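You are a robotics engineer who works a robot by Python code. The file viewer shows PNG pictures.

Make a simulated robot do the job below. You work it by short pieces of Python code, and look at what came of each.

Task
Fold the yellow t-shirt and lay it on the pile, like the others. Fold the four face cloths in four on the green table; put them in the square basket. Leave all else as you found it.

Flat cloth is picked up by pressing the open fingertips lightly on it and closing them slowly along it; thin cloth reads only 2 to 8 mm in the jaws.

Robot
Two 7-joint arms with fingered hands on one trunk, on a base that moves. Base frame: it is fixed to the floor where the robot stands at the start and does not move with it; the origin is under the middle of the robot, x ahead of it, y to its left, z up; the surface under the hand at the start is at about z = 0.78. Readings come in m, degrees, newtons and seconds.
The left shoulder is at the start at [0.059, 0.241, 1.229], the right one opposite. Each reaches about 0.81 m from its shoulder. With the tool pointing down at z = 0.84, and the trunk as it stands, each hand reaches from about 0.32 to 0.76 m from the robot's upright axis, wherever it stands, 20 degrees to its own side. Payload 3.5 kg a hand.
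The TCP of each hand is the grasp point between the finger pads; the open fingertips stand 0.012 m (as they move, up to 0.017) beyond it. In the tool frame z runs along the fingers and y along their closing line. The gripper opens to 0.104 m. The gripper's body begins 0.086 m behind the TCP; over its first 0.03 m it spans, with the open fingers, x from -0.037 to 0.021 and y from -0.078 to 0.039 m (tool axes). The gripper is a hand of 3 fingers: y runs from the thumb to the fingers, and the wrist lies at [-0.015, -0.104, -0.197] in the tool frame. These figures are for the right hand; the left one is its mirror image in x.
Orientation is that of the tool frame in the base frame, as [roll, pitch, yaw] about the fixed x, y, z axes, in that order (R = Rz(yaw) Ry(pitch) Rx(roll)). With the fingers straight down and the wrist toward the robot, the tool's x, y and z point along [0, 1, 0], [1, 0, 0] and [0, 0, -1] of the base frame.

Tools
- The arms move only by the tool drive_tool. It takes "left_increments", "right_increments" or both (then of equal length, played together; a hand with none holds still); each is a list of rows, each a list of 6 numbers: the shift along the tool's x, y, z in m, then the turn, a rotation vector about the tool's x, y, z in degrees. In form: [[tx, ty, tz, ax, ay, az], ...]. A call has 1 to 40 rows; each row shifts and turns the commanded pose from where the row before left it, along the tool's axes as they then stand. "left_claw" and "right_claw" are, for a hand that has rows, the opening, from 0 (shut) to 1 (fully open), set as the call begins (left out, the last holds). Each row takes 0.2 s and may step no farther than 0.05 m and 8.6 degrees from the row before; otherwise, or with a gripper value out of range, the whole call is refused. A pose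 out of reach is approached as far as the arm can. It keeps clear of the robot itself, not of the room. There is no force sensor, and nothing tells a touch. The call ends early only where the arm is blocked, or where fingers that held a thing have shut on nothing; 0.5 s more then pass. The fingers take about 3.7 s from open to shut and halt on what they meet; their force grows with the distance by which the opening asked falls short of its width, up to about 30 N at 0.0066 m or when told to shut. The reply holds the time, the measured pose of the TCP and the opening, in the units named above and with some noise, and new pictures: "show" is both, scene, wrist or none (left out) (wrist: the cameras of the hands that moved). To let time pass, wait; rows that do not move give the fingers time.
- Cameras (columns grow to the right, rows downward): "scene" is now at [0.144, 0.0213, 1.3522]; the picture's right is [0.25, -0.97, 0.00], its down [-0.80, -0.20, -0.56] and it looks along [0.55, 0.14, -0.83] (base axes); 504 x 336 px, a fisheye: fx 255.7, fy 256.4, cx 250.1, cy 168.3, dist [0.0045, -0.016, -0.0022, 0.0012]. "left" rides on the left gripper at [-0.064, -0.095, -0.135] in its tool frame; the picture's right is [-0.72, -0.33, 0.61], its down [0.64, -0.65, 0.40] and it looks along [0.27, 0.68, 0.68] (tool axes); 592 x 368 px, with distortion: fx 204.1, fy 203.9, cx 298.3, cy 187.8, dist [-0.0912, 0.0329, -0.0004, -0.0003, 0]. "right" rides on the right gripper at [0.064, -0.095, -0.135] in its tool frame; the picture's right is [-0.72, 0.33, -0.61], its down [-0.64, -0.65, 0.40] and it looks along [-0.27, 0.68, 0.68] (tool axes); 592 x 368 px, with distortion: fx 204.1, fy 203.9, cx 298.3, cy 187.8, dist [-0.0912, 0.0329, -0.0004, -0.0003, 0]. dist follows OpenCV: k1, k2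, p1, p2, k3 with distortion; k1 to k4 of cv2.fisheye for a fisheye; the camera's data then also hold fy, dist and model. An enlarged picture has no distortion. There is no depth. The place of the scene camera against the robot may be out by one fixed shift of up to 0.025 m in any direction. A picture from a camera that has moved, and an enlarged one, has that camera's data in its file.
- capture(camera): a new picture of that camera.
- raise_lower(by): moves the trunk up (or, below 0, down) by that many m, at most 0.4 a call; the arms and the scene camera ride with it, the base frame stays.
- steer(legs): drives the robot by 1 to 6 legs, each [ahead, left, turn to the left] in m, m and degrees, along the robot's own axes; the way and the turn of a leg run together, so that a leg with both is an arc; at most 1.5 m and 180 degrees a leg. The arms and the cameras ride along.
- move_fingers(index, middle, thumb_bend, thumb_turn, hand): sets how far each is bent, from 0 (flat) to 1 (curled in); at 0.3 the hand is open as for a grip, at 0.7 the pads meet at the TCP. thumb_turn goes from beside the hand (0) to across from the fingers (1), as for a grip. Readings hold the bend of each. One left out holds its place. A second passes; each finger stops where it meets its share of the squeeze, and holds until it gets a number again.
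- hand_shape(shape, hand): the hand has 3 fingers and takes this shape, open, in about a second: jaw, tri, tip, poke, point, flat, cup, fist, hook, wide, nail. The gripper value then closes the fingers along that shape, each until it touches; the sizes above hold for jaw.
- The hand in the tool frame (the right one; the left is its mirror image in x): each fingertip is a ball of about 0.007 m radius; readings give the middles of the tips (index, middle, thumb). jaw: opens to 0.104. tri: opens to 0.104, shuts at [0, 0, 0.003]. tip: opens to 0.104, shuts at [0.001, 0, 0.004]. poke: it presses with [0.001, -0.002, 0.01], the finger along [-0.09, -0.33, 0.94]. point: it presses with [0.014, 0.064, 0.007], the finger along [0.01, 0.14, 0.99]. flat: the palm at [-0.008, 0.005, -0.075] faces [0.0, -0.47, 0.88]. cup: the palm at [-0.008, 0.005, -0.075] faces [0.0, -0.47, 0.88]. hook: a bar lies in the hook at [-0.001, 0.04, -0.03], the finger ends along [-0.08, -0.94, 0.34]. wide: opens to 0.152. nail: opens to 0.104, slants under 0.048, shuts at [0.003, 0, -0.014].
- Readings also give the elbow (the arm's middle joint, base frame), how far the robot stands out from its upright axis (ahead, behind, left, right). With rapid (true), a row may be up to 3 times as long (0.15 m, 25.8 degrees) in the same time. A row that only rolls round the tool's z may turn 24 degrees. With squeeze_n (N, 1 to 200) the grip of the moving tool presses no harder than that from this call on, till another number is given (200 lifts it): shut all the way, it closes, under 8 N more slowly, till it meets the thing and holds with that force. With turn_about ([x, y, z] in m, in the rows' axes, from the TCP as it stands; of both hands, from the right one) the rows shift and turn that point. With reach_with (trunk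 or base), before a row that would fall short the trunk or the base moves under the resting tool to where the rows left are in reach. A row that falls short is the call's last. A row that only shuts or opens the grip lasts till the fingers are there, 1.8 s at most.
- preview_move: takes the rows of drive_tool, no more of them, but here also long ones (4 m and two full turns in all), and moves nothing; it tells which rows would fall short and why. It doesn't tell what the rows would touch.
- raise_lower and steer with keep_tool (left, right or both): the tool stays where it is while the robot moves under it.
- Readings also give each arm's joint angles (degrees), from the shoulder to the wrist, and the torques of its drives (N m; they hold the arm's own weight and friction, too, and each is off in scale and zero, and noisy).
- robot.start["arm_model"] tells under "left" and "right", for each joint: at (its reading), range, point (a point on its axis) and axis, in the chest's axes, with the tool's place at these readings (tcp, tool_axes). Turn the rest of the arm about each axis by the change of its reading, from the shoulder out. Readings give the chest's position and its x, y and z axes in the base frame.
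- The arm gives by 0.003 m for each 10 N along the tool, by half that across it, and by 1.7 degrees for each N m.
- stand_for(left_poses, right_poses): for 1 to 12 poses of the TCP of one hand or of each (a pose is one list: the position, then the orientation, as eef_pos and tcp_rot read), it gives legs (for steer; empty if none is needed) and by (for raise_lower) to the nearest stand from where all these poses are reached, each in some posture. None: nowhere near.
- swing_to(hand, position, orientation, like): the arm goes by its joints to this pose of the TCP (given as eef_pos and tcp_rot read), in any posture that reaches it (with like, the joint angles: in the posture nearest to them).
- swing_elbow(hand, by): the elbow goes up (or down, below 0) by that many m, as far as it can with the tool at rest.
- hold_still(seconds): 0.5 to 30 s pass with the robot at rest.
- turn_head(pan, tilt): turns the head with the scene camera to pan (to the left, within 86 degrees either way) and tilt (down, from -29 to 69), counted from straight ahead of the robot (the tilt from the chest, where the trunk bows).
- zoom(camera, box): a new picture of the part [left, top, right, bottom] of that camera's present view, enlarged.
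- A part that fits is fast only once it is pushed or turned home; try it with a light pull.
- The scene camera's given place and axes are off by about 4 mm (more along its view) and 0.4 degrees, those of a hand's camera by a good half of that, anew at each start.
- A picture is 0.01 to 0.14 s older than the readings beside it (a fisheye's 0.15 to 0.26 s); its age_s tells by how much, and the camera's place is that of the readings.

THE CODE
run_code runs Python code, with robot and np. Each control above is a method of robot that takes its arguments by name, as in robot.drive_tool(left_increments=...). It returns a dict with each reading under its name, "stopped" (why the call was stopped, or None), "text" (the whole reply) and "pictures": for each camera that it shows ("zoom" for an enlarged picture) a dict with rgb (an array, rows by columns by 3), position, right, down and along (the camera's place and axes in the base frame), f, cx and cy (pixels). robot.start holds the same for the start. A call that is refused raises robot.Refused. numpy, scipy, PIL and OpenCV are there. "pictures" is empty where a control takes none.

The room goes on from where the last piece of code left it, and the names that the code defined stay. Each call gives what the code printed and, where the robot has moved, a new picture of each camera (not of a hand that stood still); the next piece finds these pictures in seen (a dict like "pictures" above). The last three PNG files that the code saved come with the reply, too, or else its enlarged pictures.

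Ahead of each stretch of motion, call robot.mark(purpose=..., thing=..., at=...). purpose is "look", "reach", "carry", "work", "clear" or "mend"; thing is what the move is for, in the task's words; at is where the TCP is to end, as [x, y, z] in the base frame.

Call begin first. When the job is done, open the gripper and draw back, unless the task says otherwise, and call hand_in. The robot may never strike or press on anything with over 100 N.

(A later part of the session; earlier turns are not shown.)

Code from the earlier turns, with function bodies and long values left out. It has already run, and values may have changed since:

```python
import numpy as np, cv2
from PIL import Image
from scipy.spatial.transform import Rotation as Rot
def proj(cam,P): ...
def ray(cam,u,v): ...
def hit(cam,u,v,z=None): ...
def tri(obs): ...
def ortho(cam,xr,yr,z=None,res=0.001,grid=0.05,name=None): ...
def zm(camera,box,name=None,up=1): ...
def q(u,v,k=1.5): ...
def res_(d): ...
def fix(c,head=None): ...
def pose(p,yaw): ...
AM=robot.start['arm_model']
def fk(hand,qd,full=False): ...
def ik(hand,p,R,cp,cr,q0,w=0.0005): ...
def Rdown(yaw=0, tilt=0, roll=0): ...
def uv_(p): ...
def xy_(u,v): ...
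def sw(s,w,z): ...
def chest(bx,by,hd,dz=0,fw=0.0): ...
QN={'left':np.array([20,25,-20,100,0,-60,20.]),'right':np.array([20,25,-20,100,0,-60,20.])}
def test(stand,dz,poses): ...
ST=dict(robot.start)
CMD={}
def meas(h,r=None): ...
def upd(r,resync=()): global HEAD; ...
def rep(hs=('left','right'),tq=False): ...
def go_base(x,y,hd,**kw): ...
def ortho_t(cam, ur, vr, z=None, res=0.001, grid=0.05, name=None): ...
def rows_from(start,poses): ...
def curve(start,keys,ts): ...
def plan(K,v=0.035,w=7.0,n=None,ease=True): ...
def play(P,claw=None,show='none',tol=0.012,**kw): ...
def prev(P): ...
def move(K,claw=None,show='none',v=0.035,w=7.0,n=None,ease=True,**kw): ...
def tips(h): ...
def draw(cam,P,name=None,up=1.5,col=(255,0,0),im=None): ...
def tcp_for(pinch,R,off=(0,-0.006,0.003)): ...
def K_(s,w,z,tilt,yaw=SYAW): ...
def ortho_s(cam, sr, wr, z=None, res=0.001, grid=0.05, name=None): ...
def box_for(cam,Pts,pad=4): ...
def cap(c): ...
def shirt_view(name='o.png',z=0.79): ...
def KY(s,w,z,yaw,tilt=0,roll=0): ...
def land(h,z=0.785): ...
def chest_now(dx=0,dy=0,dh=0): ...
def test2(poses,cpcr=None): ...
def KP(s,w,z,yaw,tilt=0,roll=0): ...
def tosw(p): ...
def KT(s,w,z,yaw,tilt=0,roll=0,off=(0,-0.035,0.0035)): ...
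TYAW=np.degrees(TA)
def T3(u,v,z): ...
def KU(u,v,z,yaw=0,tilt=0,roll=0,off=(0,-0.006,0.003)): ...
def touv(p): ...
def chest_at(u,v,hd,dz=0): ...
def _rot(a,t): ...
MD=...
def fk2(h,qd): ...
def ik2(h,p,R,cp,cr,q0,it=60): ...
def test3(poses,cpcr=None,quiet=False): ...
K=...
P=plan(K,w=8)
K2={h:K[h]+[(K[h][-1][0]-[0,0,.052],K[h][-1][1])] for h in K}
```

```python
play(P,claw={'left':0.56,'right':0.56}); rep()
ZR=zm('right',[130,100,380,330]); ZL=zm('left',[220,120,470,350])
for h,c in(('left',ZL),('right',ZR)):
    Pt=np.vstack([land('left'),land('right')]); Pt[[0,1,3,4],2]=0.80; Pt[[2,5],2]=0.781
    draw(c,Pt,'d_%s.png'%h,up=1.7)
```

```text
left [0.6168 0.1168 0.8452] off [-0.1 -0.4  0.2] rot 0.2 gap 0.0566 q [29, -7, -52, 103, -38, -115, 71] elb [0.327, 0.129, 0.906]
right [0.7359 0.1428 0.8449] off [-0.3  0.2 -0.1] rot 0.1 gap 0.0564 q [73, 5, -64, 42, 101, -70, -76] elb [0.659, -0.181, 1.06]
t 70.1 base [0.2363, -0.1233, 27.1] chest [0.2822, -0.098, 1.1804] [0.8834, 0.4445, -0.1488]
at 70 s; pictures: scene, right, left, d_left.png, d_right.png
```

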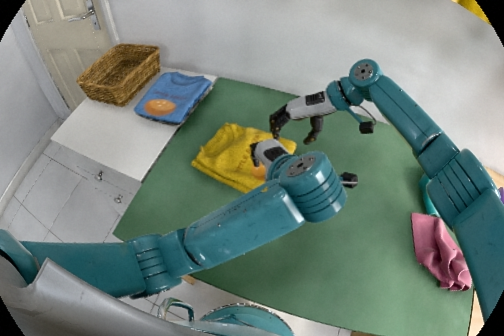

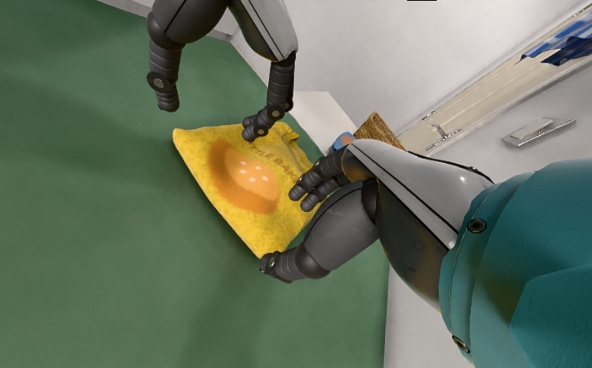

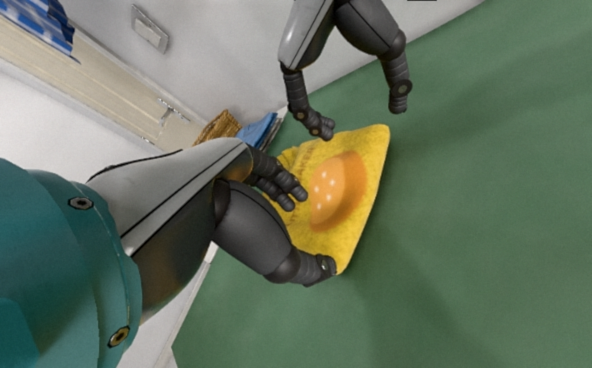

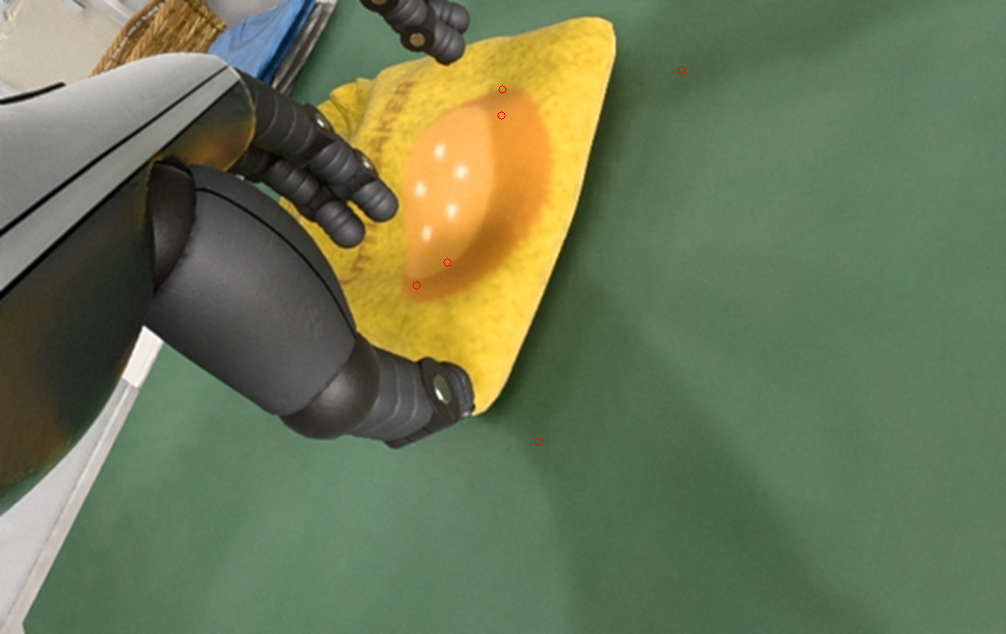

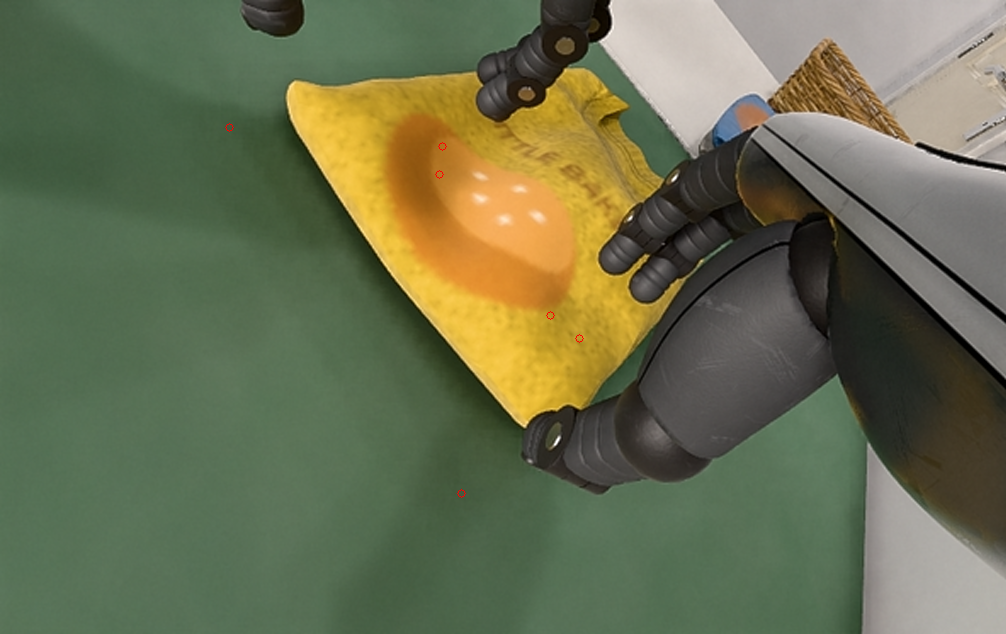

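```python
K={'left':[KY(.187,-.049,.81,52,7),KY(.187,-.049,.793,52,6.5)],'right':[KY(.187,.070,.81,112,7),KY(.187,.070,.793,112,6.5)]}
P=plan(K,v=0.015); r=prev(P)
if 'short' not in r['text']:
    play(P); rep(tq=True)
    move({'left':[KY(.178,-.043,.791,52,5)],'right':[KY(.176,.066,.791,112,5)]},n=10,ease=False,claw={'left':0,'right':0}); rep(tq=True)
ZR=zm('right',[130,100,380,330],'d_right.png',1.6); ZL=zm('left',[220,120,470,350],'d_left.png',1.6)
```

```text
5 rows: every row is in reach
left fingertips at the last pose, as now bent (base frame): [[0.64, 0.151, 0.793], [0.624, 0.158, 0.793], [0.603, 0.088, 0.786]]
right fingertips at the last pose, as now bent (base frame): [[0.709, 0.174, 0.793], [0.723, 0.184, 0.793], [0.756, 0.118, 0.786]]
left [0.6195 0.1206 0.7961] off [ 0.4 -0.2  3.1] rot 0.5 gap 0.0566 q [31, -1, -56, 97, -28, -111, 82] elb [0.323, 0.157, 0.907]
   tq [5.97, -2.91, 1.59, 3.01, 0.29, 0.15, 0.0] tips [[-0.0058, 0.0356, 0.0046], [0.0114, 0.0366, 0.0046], [0.0, -0.0356, 0.0031]] bend [0.48, 0.48, 0.5, 1.0]
right [0.7343 0.1479 0.796 ] off [-0.8  0.5  3. ] rot 0.3 gap 0.0568 q [73, -3, -64, 23, 100, -69, -88] elb [0.634, -0.142, 1.06]
   tq [12.74, -0.97, 0.59, 2.28, -0.29, 0.02, 0.18] tips [[0.0058, 0.0378, 0.0045], [-0.011, 0.0358, 0.0048], [0.0, -0.0372, 0.0029]] bend [0.47, 0.48, 0.5, 1.0]
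t 71.4 base [0.2363, -0.1233, 27.1] chest [0.2809, -0.0986, 1.1811] [0.8836, 0.4446, -0.1471]
left [0.6234 0.1306 0.7958] off [ 0.4 -0.3  4.8] rot 0.9 gap 0.0226 q [32, -1, -54, 97, -26, -110, 81] elb [0.325, 0.162, 0.907]
   tq [5.4, -2.02, 1.41, 2.19, 0.71, -0.17, 0.03] tips [[-0.0066, 0.0222, 0.0044], [0.0109, 0.0229, 0.0042], [-0.0003, -0.0143, 0.0027]] bend [0.59, 0.58, 0.66, 1.0]
right [0.7279 0.1587 0.796 ] off [-0.8  1.4  5. ] rot 0.8 gap 0.0207 q [75, -6, -74, 21, 110, -66, -88] elb [0.63, -0.13, 1.067]
   tq [11.39, 0.48, -0.2, 1.17, -0.82, 0.39, 0.06] tips [[0.0065, 0.0225, 0.0033], [-0.0112, 0.0207, 0.0037], [-0.0007, -0.0138, 0.0041]] bend [0.58, 0.6, 0.66, 1.0]
t 74.0 base [0.2363, -0.1234, 27.1] chest [0.2811, -0.0988, 1.18] [0.8835, 0.4444, -0.1478]
at 75 s; pictures: scene, right, left, d_right.png, d_left.png
```

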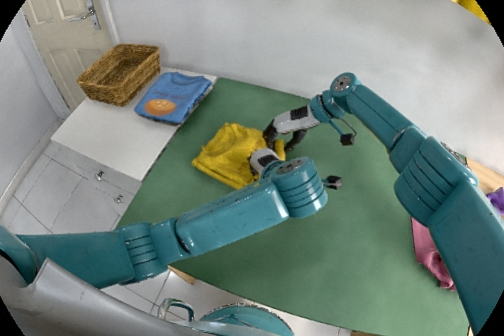

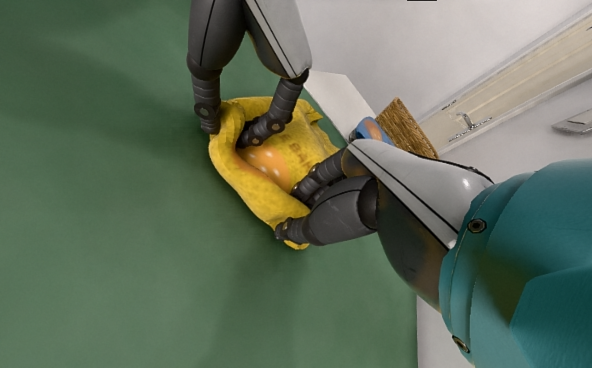

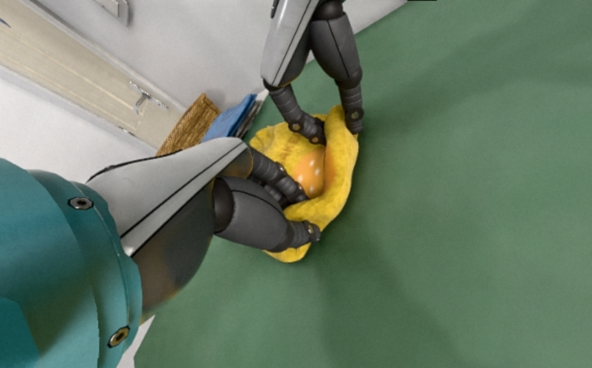

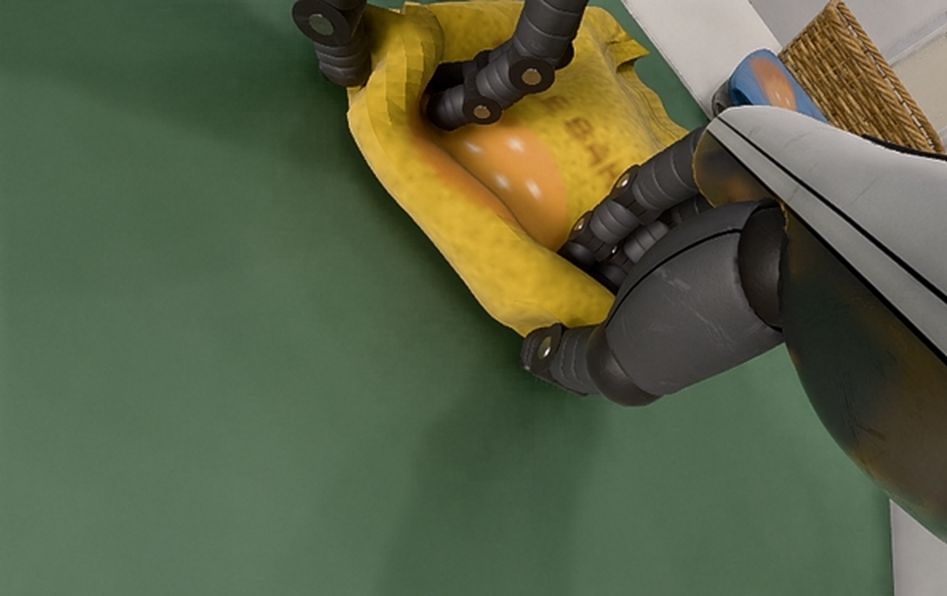

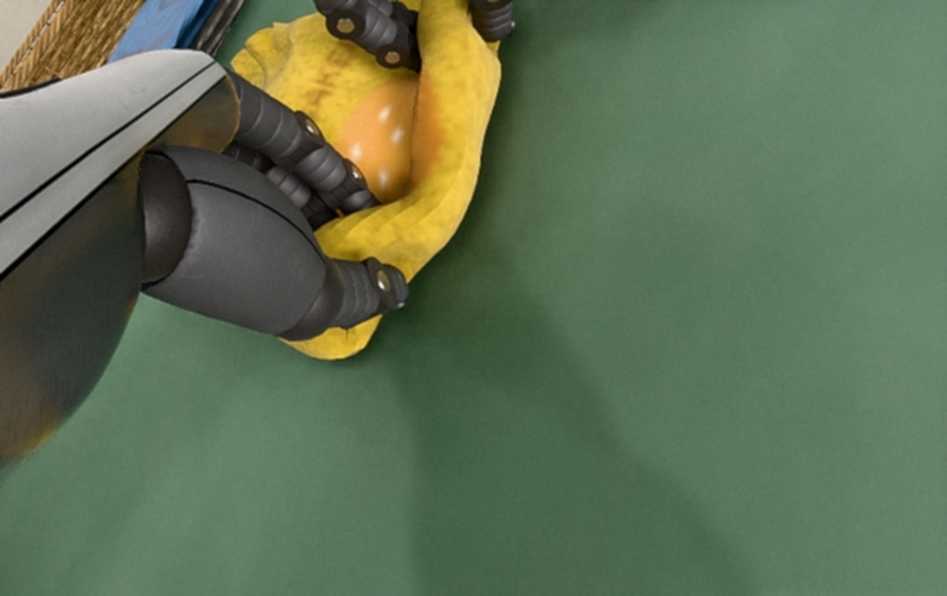

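```python
def pair(u,v,z,phi,tilt,sp=0.106,yl=-38,yr=22,off=(0,0.004,0.003)):
    l=np.array([-np.sin(np.radians(phi)),np.cos(np.radians(phi))])*sp/2
    return KU(u+l[0],v+l[1],z,phi+yl,tilt,off=off),KU(u-l[0],v-l[1],z,phi+yr,tilt,off=off)
def pairs(L):
    ps=[pair(*a[:5],**(a[5] if len(a)>5 else {})) for a in L]; return {'left':[p[0] for p in ps],'right':[p[1] for p in ps]}
c0=touv(sw(.1735,.0115,.79))[0]; print(c0,[touv(k[0]) for k in pair(*c0,83,5)],touv(CMD['left'][0]),touv(CMD['right'][0]))
K=pairs([(c0[0]+.003,c0[1]+.015,.84,78,6),(c0[0]+.02,c0[1]+.035,.91,58,12),(c0[0]+.045,c0[1]+.02,.98,32,20),(c0[0]+.06,c0[1]-.02,1.03,7,25,dict(yl=-32,yr=24))])
P=plan(K,v=0.03,w=6); r=prev(P)
if 'short' not in r['text']:
    robot.mark(purpose='carry',thing='yellow t-shirt',at=T3(.35,.087,.835).tolist())
    play(P); rep()
```

```text
[ 0.301 -0.276  0.79 ] [array([[ 0.245, -0.273,  0.793]]), array([[ 0.355, -0.287,  0.793]])] [[ 0.246 -0.274  0.791]] [[ 0.355 -0.286  0.791]]
16 rows: every row is in reach
left fingertips at the last pose, as now bent (base frame): [[0.728, 0.19, 1.037], [0.729, 0.207, 1.037], [0.711, 0.197, 1.03]]
right fingertips at the last pose, as now bent (base frame): [[0.765, 0.117, 1.037], [0.779, 0.106, 1.037], [0.758, 0.101, 1.031]]
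left [0.7089 0.1977 1.0314] off [-0.4  0.4  0.4] rot 0.3 gap 0.0051 q [54, 26, -35, 116, 34, -73, 22] elb [0.331, 0.326, 0.998]
right [0.7585 0.0983 1.0316] off [-0.6 -0.2  0.6] rot 0.2 gap 0.0112 q [85, 35, -77, 116, 30, -65, 63] elb [0.706, -0.322, 1.124]
t 80.6 base [0.2363, -0.1233, 27.1] chest [0.2822, -0.098, 1.1804] [0.8834, 0.4445, -0.1488]
at 81 s; pictures: scene, right, left
```

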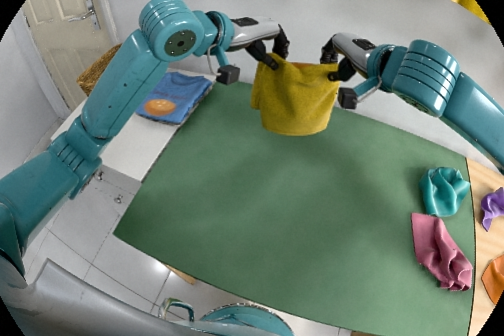

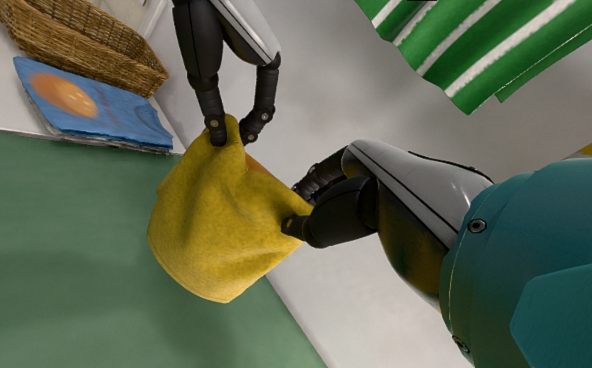

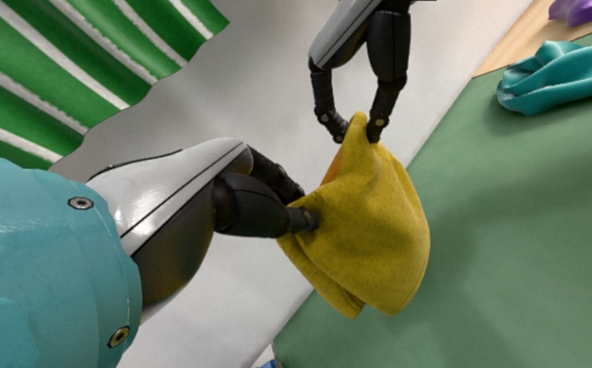

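```python
ZR=zm('right',[120,90,360,320],'d_right.png',1.6); ZL=zm('left',[230,90,470,330],'d_left.png',1.6); ZS=fix(zm('scene',[235,25,365,150],'d_s.png',1.6))
```

```text
at 81 s; pictures: d_right.png, d_left.png, d_s.png
```

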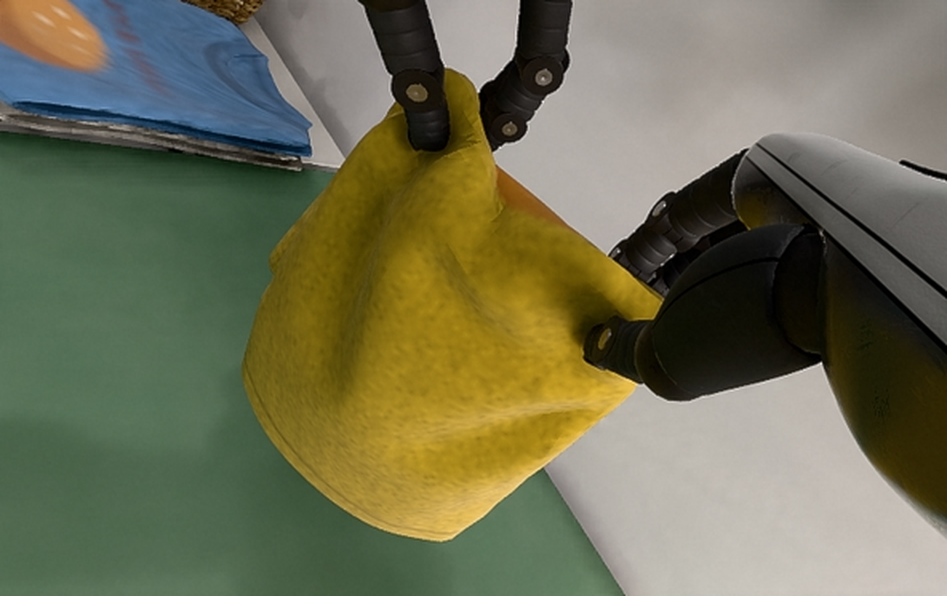

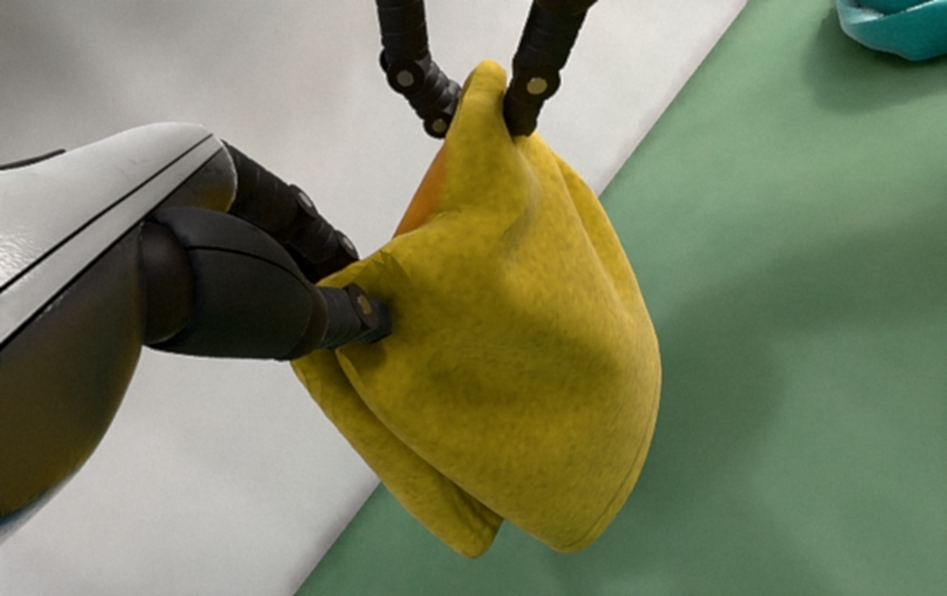

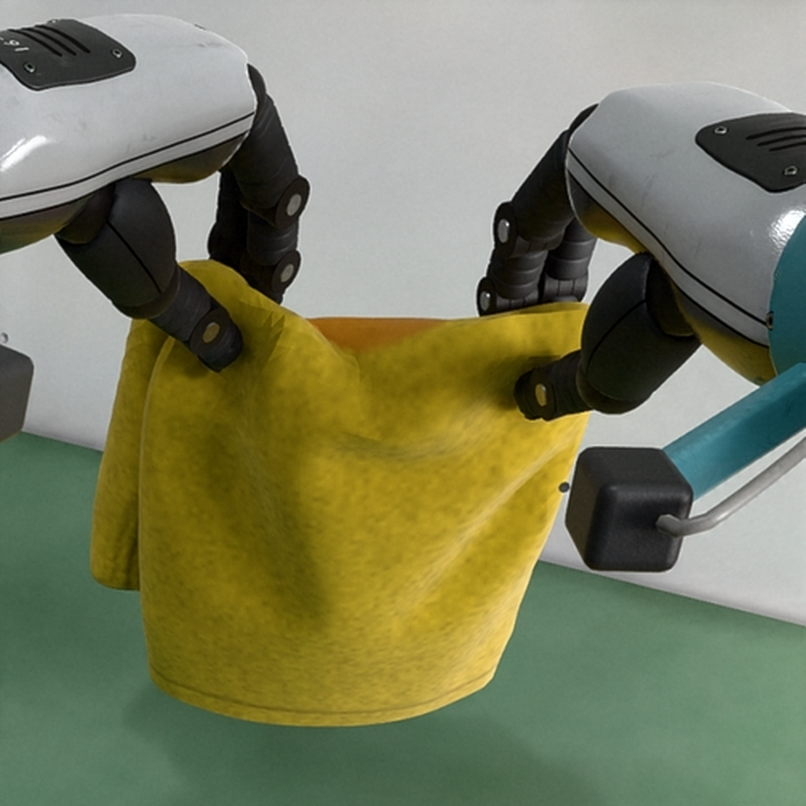

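```python
for n,o in dict(R=[(ZR,*q(453,539,1.6)),(ZS,*q(495,680,1.6))],L=[(ZL,*q(570,552,1.6)),(ZS,*q(150,680,1.6))],Lc=[(ZL,*q(472,556,1.6)),(ZS,*q(97,582,1.6))]).items():
    p,e=tri(o); print(n,touv(p),np.round(e,3))
def drive(wps,**kw):
    bx,by,h0=ST['robot x, y, heading']; legs=[]
    for u,v,hd in wps:
        x,y=xy_(u,v); hd=hd+TYAW; th=np.radians(hd-h0)
        d=Rot.from_euler('z',-(np.radians(h0)+th/2)).apply([x-bx,y-by,0])[:2]/np.sinc(th/2/np.pi)
        legs.append([float(d[0]),float(d[1]),float(hd-h0)]); bx,by,h0=x,y,hd
    r=upd(robot.steer(legs=legs,**kw),('left','right'))
    print('base uv',uv_(ST['robot x, y, heading'][:2]).round(3),round(ST['robot x, y, heading'][2]-TYAW,1)); return r
r=drive([(-.272,-.14,2),(-.272,.03,0)]); rep(); print(touv(tips('left')),touv(tips('right')))
```

```text
R [[ 0.42  -0.37   0.853]] [0. 0.]
L [[ 0.36  -0.226  0.857]] [0.001 0.001]
Lc [[ 0.377 -0.194  0.89 ]] [0.001 0.001]
base uv [-0.269  0.026] -0.3
left [0.5431 0.5014 1.0311] off [0. 0. 0.] rot 0.0 gap 0.0051 q [54, 26, -35, 116, 34, -73, 22] elb [0.185, 0.676, 0.998]
right [0.5802 0.3963 1.0315] off [0. 0. 0.] rot 0.0 gap 0.0112 q [85, 35, -77, 116, 30, -65, 63] elb [0.475, -0.014, 1.124]
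t 84.6 base [0.0364, 0.2383, 19.6] chest [0.0828, 0.2617, 1.1804] [0.9323, 0.3298, -0.1487]
[[0.312 0.086 1.037]
 [0.318 0.101 1.037]
 [0.299 0.096 1.031]] [[ 0.31   0.004  1.036]
 [ 0.318 -0.013  1.037]
 [ 0.298 -0.011  1.031]]
at 85 s; pictures: scene, right, left
```

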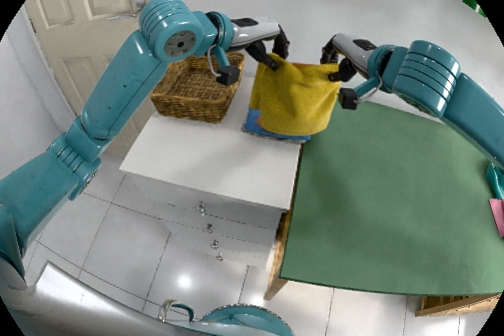

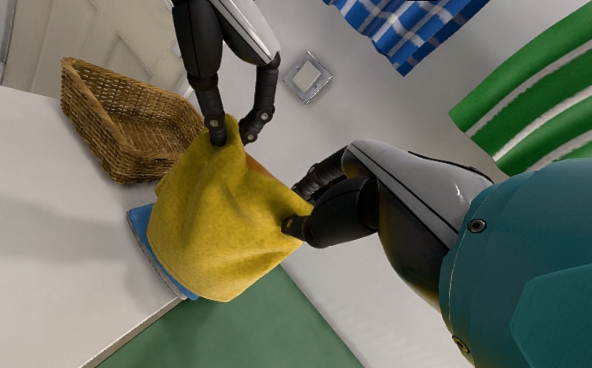

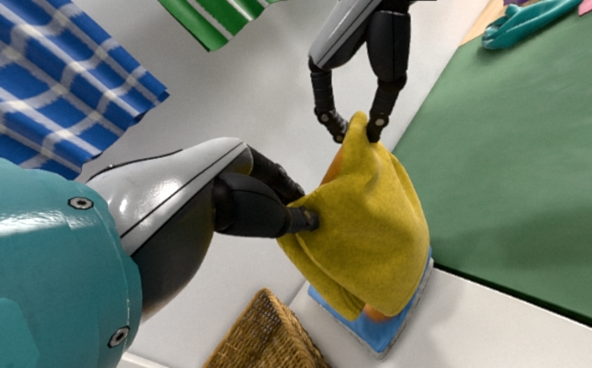

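```python
kw=dict(sp=0.112,yl=-27,yr=21)
K1=[(.40,.07,1.035,1,33,kw),(.505,.087,1.012,1,42,kw)]
K2=[(.50,.087,.99,1,42,kw),(.47,.087,.965,1,41,kw),(.41,.087,.895,1,36,kw),(.362,.087,.838,1,32,kw)]
r=prev(plan(pairs(K1+K2),v=0.025))
if 'short' not in r['text']:
    move(pairs(K1),v=0.025); rep()
ZR=zm('right',[100,90,360,340],'d_right.png',1.6); ZL=zm('left',[230,90,490,340],'d_left.png',1.6); ZS=fix(zm('scene',[205,15,335,150],'d_s.png',1.6))
```

```text
20 rows: every row is in reach
left fingertips at the last pose, as now bent (base frame): [[0.603, 0.556, 0.846], [0.602, 0.572, 0.845], [0.588, 0.558, 0.839]]
right fingertips at the last pose, as now bent (base frame): [[0.633, 0.471, 0.845], [0.646, 0.458, 0.846], [0.627, 0.454, 0.838]]
left [0.7181 0.6115 1.0118] off [-0.2 -0.   0.2] rot 0.2 gap 0.0049 q [64, 17, -37, 64, 46, -27, -4] elb [0.238, 0.65, 1.033]
right [0.7596 0.5033 1.0119] off [0.1 0.2 0.3] rot 0.3 gap 0.011 q [82, 10, -74, 56, 9, -24, 62] elb [0.464, 0.116, 1.096]
t 88.8 base [0.0362, 0.2388, 19.6] chest [0.0827, 0.2619, 1.1804] [0.9323, 0.3297, -0.1487]
at 90 s; pictures: scene, right, left, d_right.png, d_left.png, d_s.png
```

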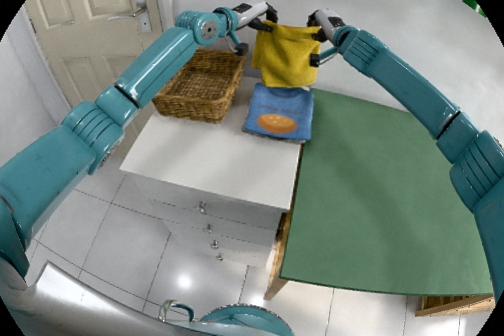

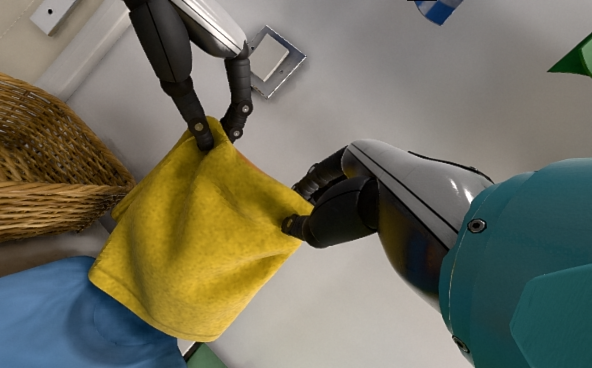

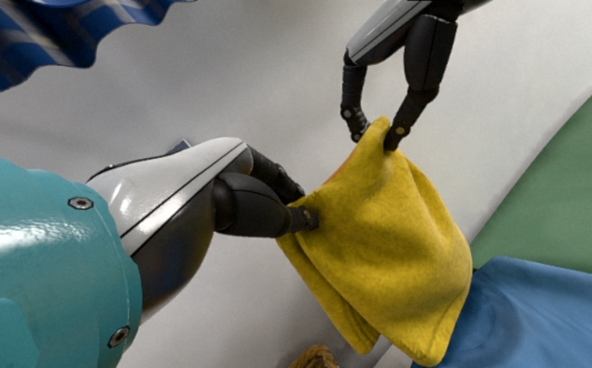

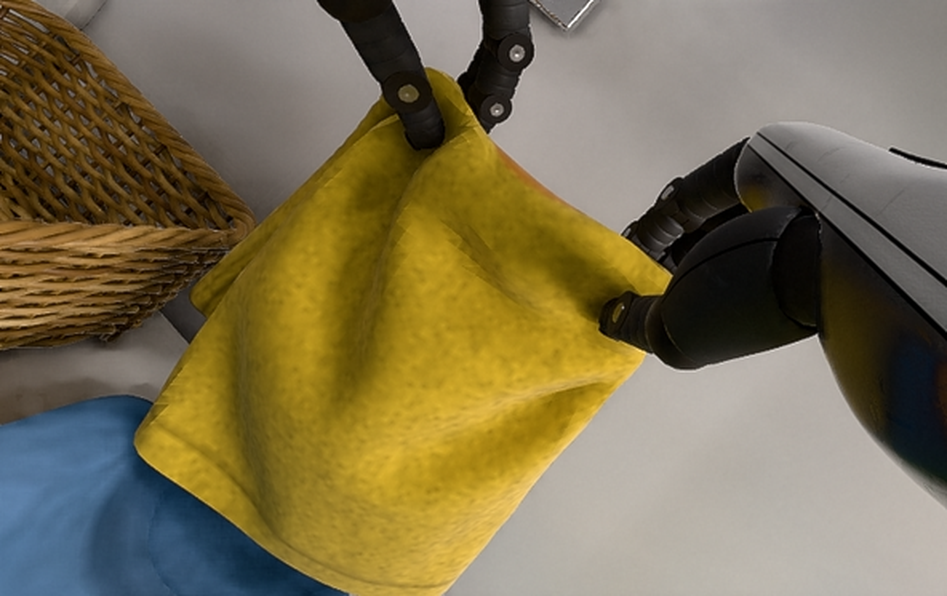

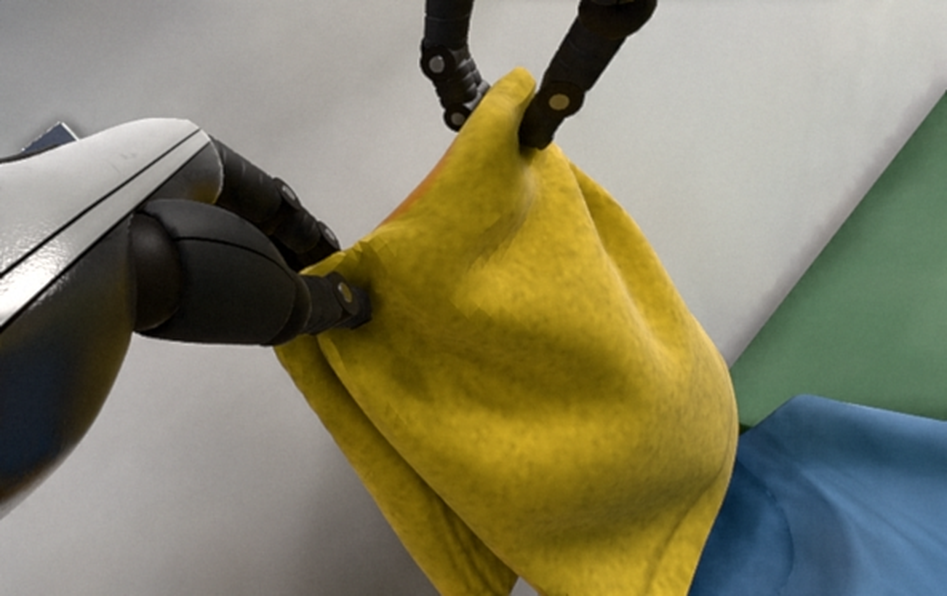

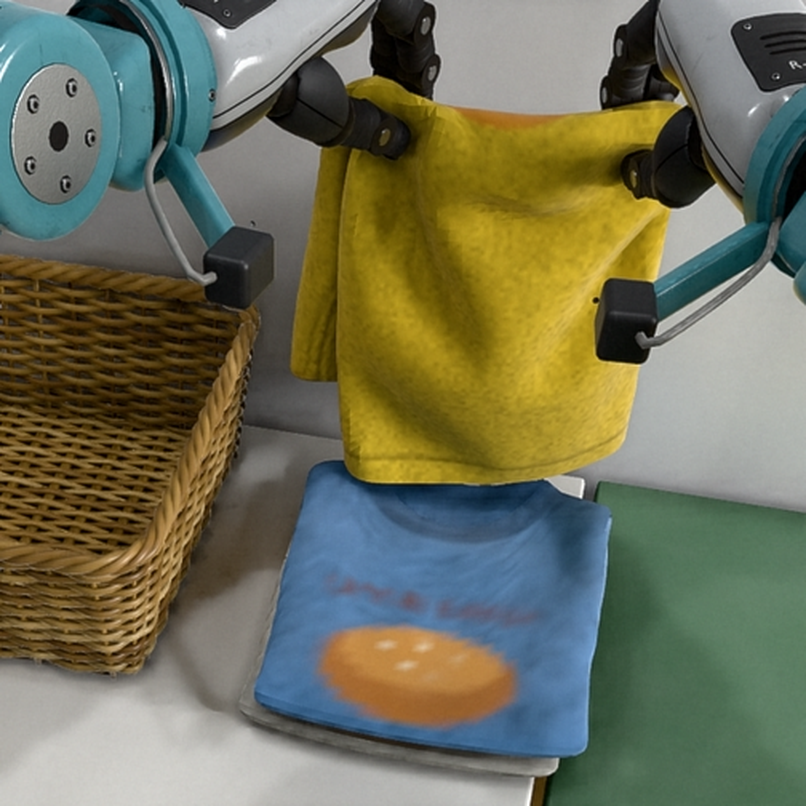

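```python
for n,o in dict(R=[(seen['right'],215,341),(ZS,*q(625,445,1.6))],L=[(ZR,*q(137,447,1.6)),(ZS,*q(352,478,1.6)),(seen['left'],432,367)],Lc=[(ZR,*q(192,300,1.6)),(ZS,*q(293,373,1.6)),(seen['left'],365,354)]).items():
    p,e=tri(o); print(n,touv(p),np.round(e,3))
print([touv(hit(ZS,*q(u,v,1.6),0.816))[0] for u,v in [(255,695),(587,750),(612,510),(312,465)]])
```

```text
R [[0.555 0.001 0.836]] [0.001 0.001]
L [[0.506 0.149 0.822]] [0.002 0.003 0.002]
Lc [[0.524 0.189 0.871]] [0.001 0.003 0.002]
[array([0.331, 0.165, 0.816]), array([ 0.335, -0.005,  0.816]), array([0.522, 0.001, 0.816]), array([0.521, 0.179, 0.816])]
at 90 s; pictures: none, as the robot has not moved
```

```python
K2=[(.525,.088,1.012,-7,45,kw),(.518,.088,.995,-6,45,kw),(.488,.088,.975,-4,43,kw),(.425,.087,.91,-1,38,kw),(.36,.086,.845,1,34,kw)]
P=plan(pairs(K2),v=0.018); r=prev(P)
if 'short' not in r['text']:
    play(P); rep()
def tview(ur,vr,z=0.785,name='o.png',res=0.0006,cam='scene'):
    c=cap(cam); zc=zm(cam,box_for(c,[T3(u,v,z) for u in np.linspace(*ur,3) for v in np.linspace(*vr,3)]))
    if cam=='scene': zc=fix(zc)
    ortho_t(zc,ur,vr,z=z,res=res,name=name); return zc
ZR=zm('right',[100,40,400,340],'d_right.png',1.6); ZS=fix(zm('scene',[215,55,335,175],'d_s.png',1.6))
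```

```text
17 rows: every row is in reach
left fingertips at the last pose, as now bent (base frame): [[0.601, 0.554, 0.854], [0.6, 0.571, 0.853], [0.586, 0.557, 0.846]]
right fingertips at the last pose, as now bent (base frame): [[0.632, 0.469, 0.853], [0.644, 0.457, 0.854], [0.626, 0.452, 0.845]]
left [0.5823 0.5616 0.8455] off [0.  0.4 0.2] rot 0.3 gap 0.0049 q [30, 21, -28, 92, 23, -30, 5] elb [0.111, 0.626, 0.919]
right [0.6235 0.4535 0.8456] off [0.  0.7 0.3] rot 0.2 gap 0.0108 q [55, 20, -72, 85, -14, -40, 72] elb [0.414, 0.042, 0.983]
t 93.9 base [0.0363, 0.2388, 19.6] chest [0.0828, 0.262, 1.1804] [0.9323, 0.3297, -0.1489]
at 94 s; pictures: scene, right, left, d_right.png, d_s.png
```

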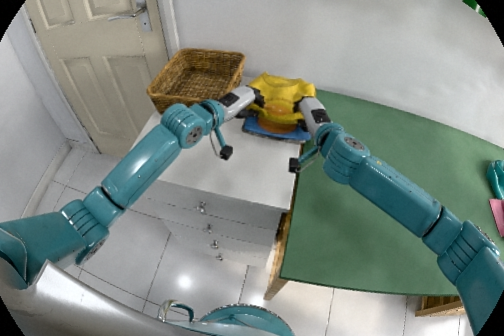

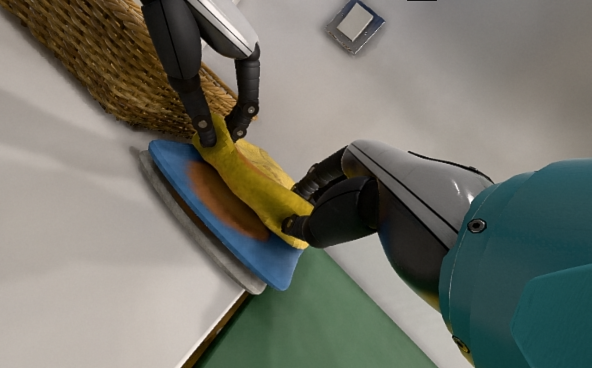

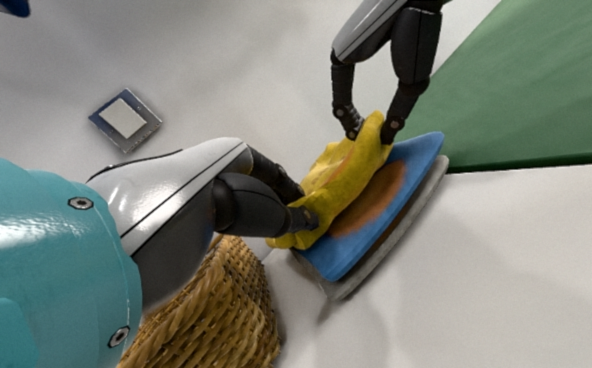

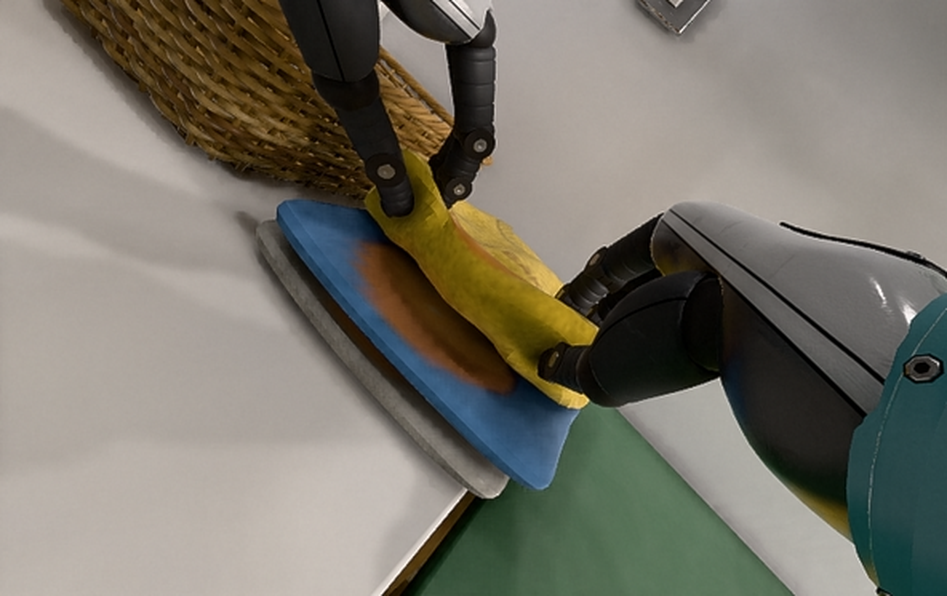

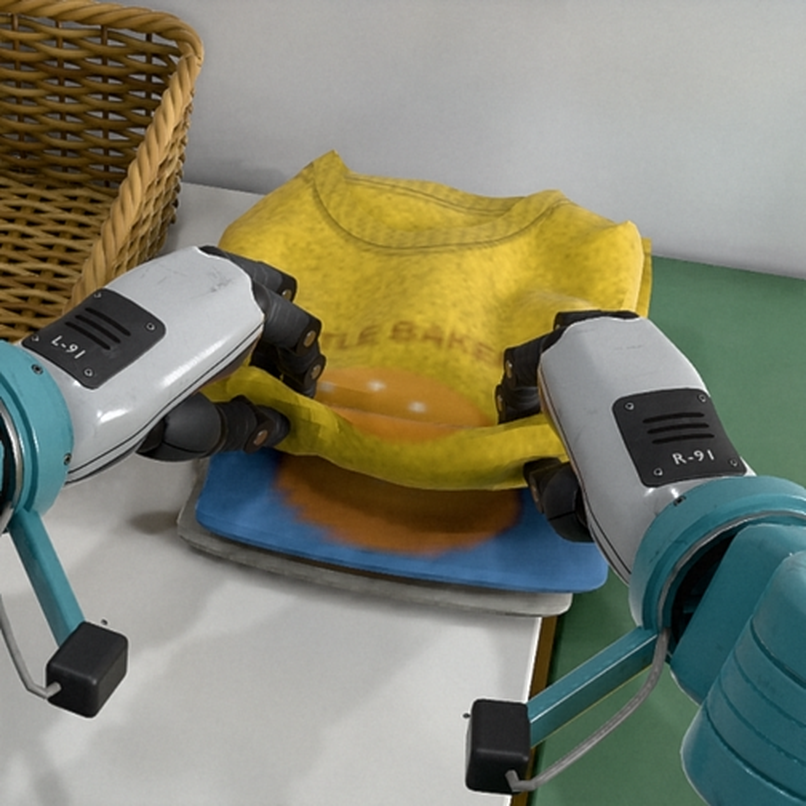

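```python
print([touv(hit(ZS,*q(u,v,1.6),0.835))[0] for u,v in [(335,153),(555,190),(635,222),(220,235)]])
move(pairs([(.353,.085,.839,1,35,kw)]),n=2,ease=False)
robot.mark(purpose='clear',thing='yellow t-shirt',at=T3(.27,.085,.93).tolist())
K=pairs([(.352,.085,.841,1,35,kw),(.340,.085,.848,1,35,dict(kw,sp=0.122)),(.315,.085,.866,1,35,dict(kw,sp=0.145)),(.27,.08,.93,1,28,dict(sp=0.19,yl=-22,yr=18))])
def hold(P,n):
    return {h:[CMD[h]]*n+P[h] for h in P}
P=hold(plan(K,v=0.014,ease=False),2); r=prev(P)
if 'short' not in r['text']:
    play(P,claw={'left':0.45,'right':0.45}); rep()
ZR=zm('right',[150,60,400,310],'d_right.png',1.6); ZS=fix(zm('scene',[215,55,335,175],'d_s.png',1.6))
```

```text
[array([0.562, 0.155, 0.835]), array([0.559, 0.047, 0.835]), array([0.544, 0.008, 0.835]), array([0.488, 0.194, 0.835])]
12 rows: every row is in reach
left fingertips at the last pose, as now bent (base frame): [[0.506, 0.555, 0.937], [0.503, 0.572, 0.937], [0.49, 0.557, 0.931]]
right fingertips at the last pose, as now bent (base frame): [[0.565, 0.397, 0.937], [0.576, 0.383, 0.937], [0.557, 0.379, 0.931]]
left [0.4855 0.5609 0.9316] off [-0.3 -0.1  0.8] rot 0.3 gap 0.0477 q [22, 25, -20, 126, 18, -62, 16] elb [0.067, 0.639, 0.915]
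right [0.554  0.3802 0.9306] off [-0.7 -0.1 -0.2] rot 0.4 gap 0.0465 q [58, 34, -70, 120, 3, -67, 64] elb [0.427, -0.025, 1.013]
t 99.8 base [0.0362, 0.2388, 19.6] chest [0.0826, 0.2618, 1.1807] [0.9323, 0.3297, -0.1485]
at 100 s; pictures: scene, right, left, d_right.png, d_s.png
```

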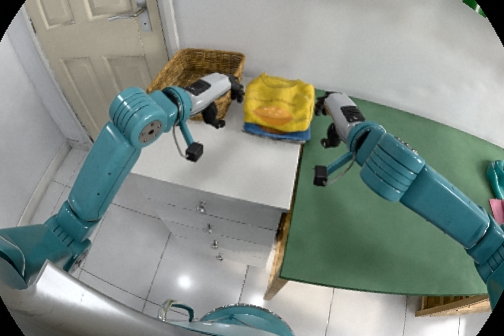

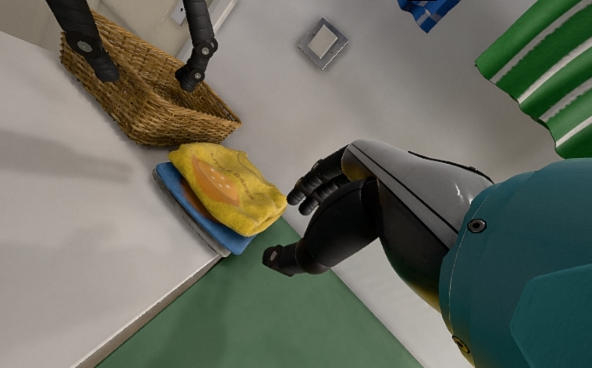

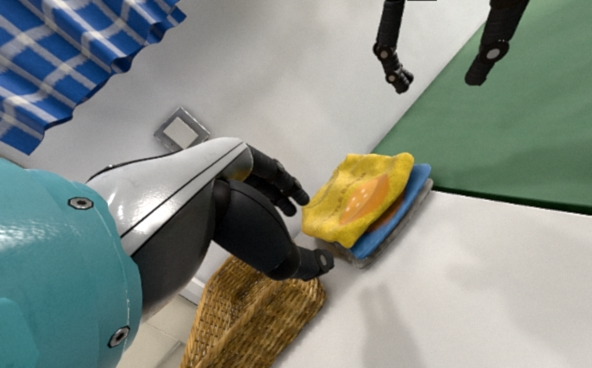

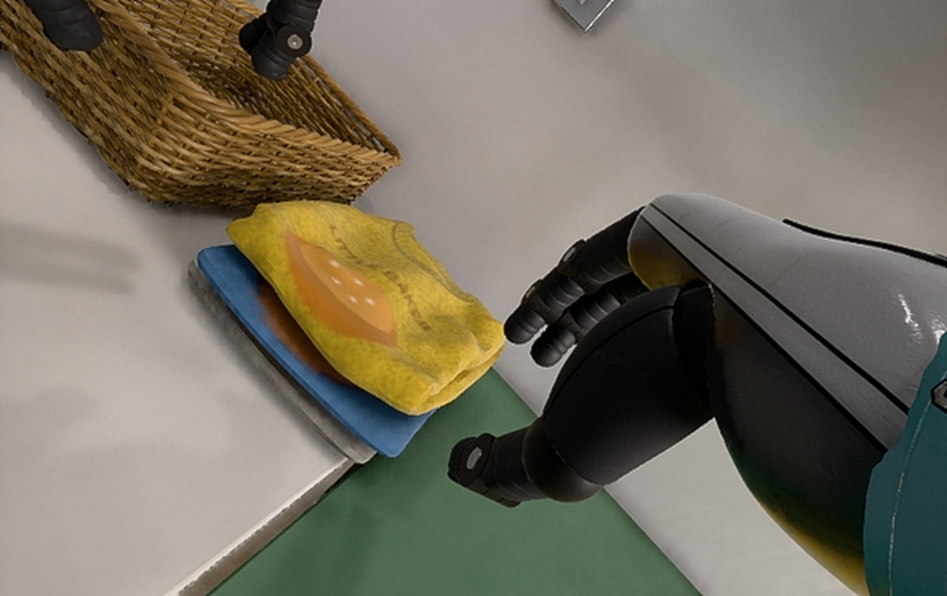

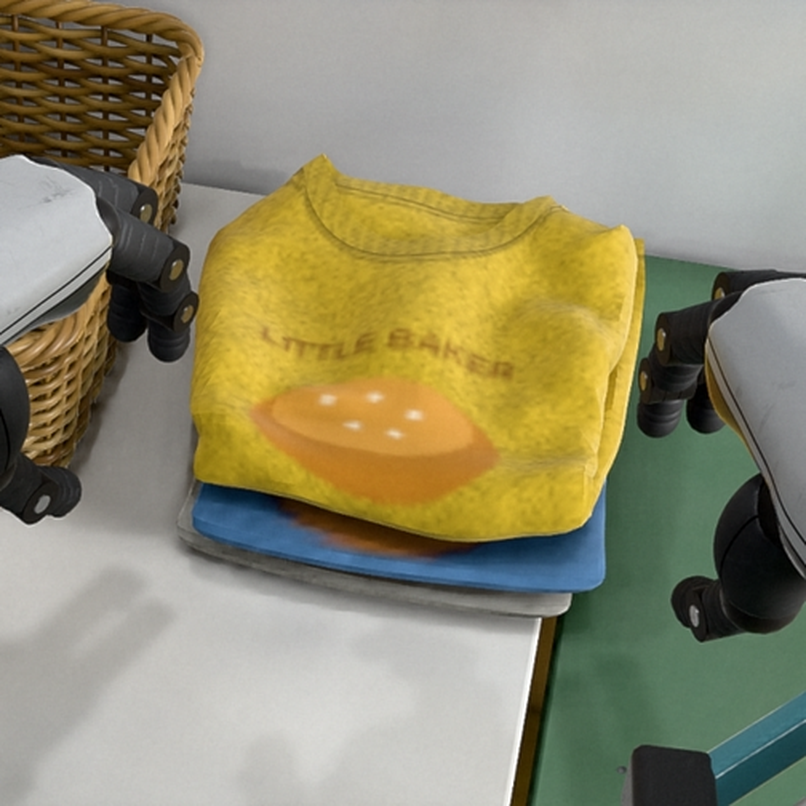

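```python
ZL=zm('left',[290,135,450,275],'d_left.png',1.8); ZR=zm('right',[140,130,300,265],'d_right.png',1.8)
Image.fromarray(np.hstack([ortho_t(c,(0.28,0.62),(-0.05,0.25),z=0.842,res=0.0007) for c in (ZS,ZL,ZR)])).save('o.png')
```

```text
at 100 s; pictures: d_left.png, d_right.png, o.png
```

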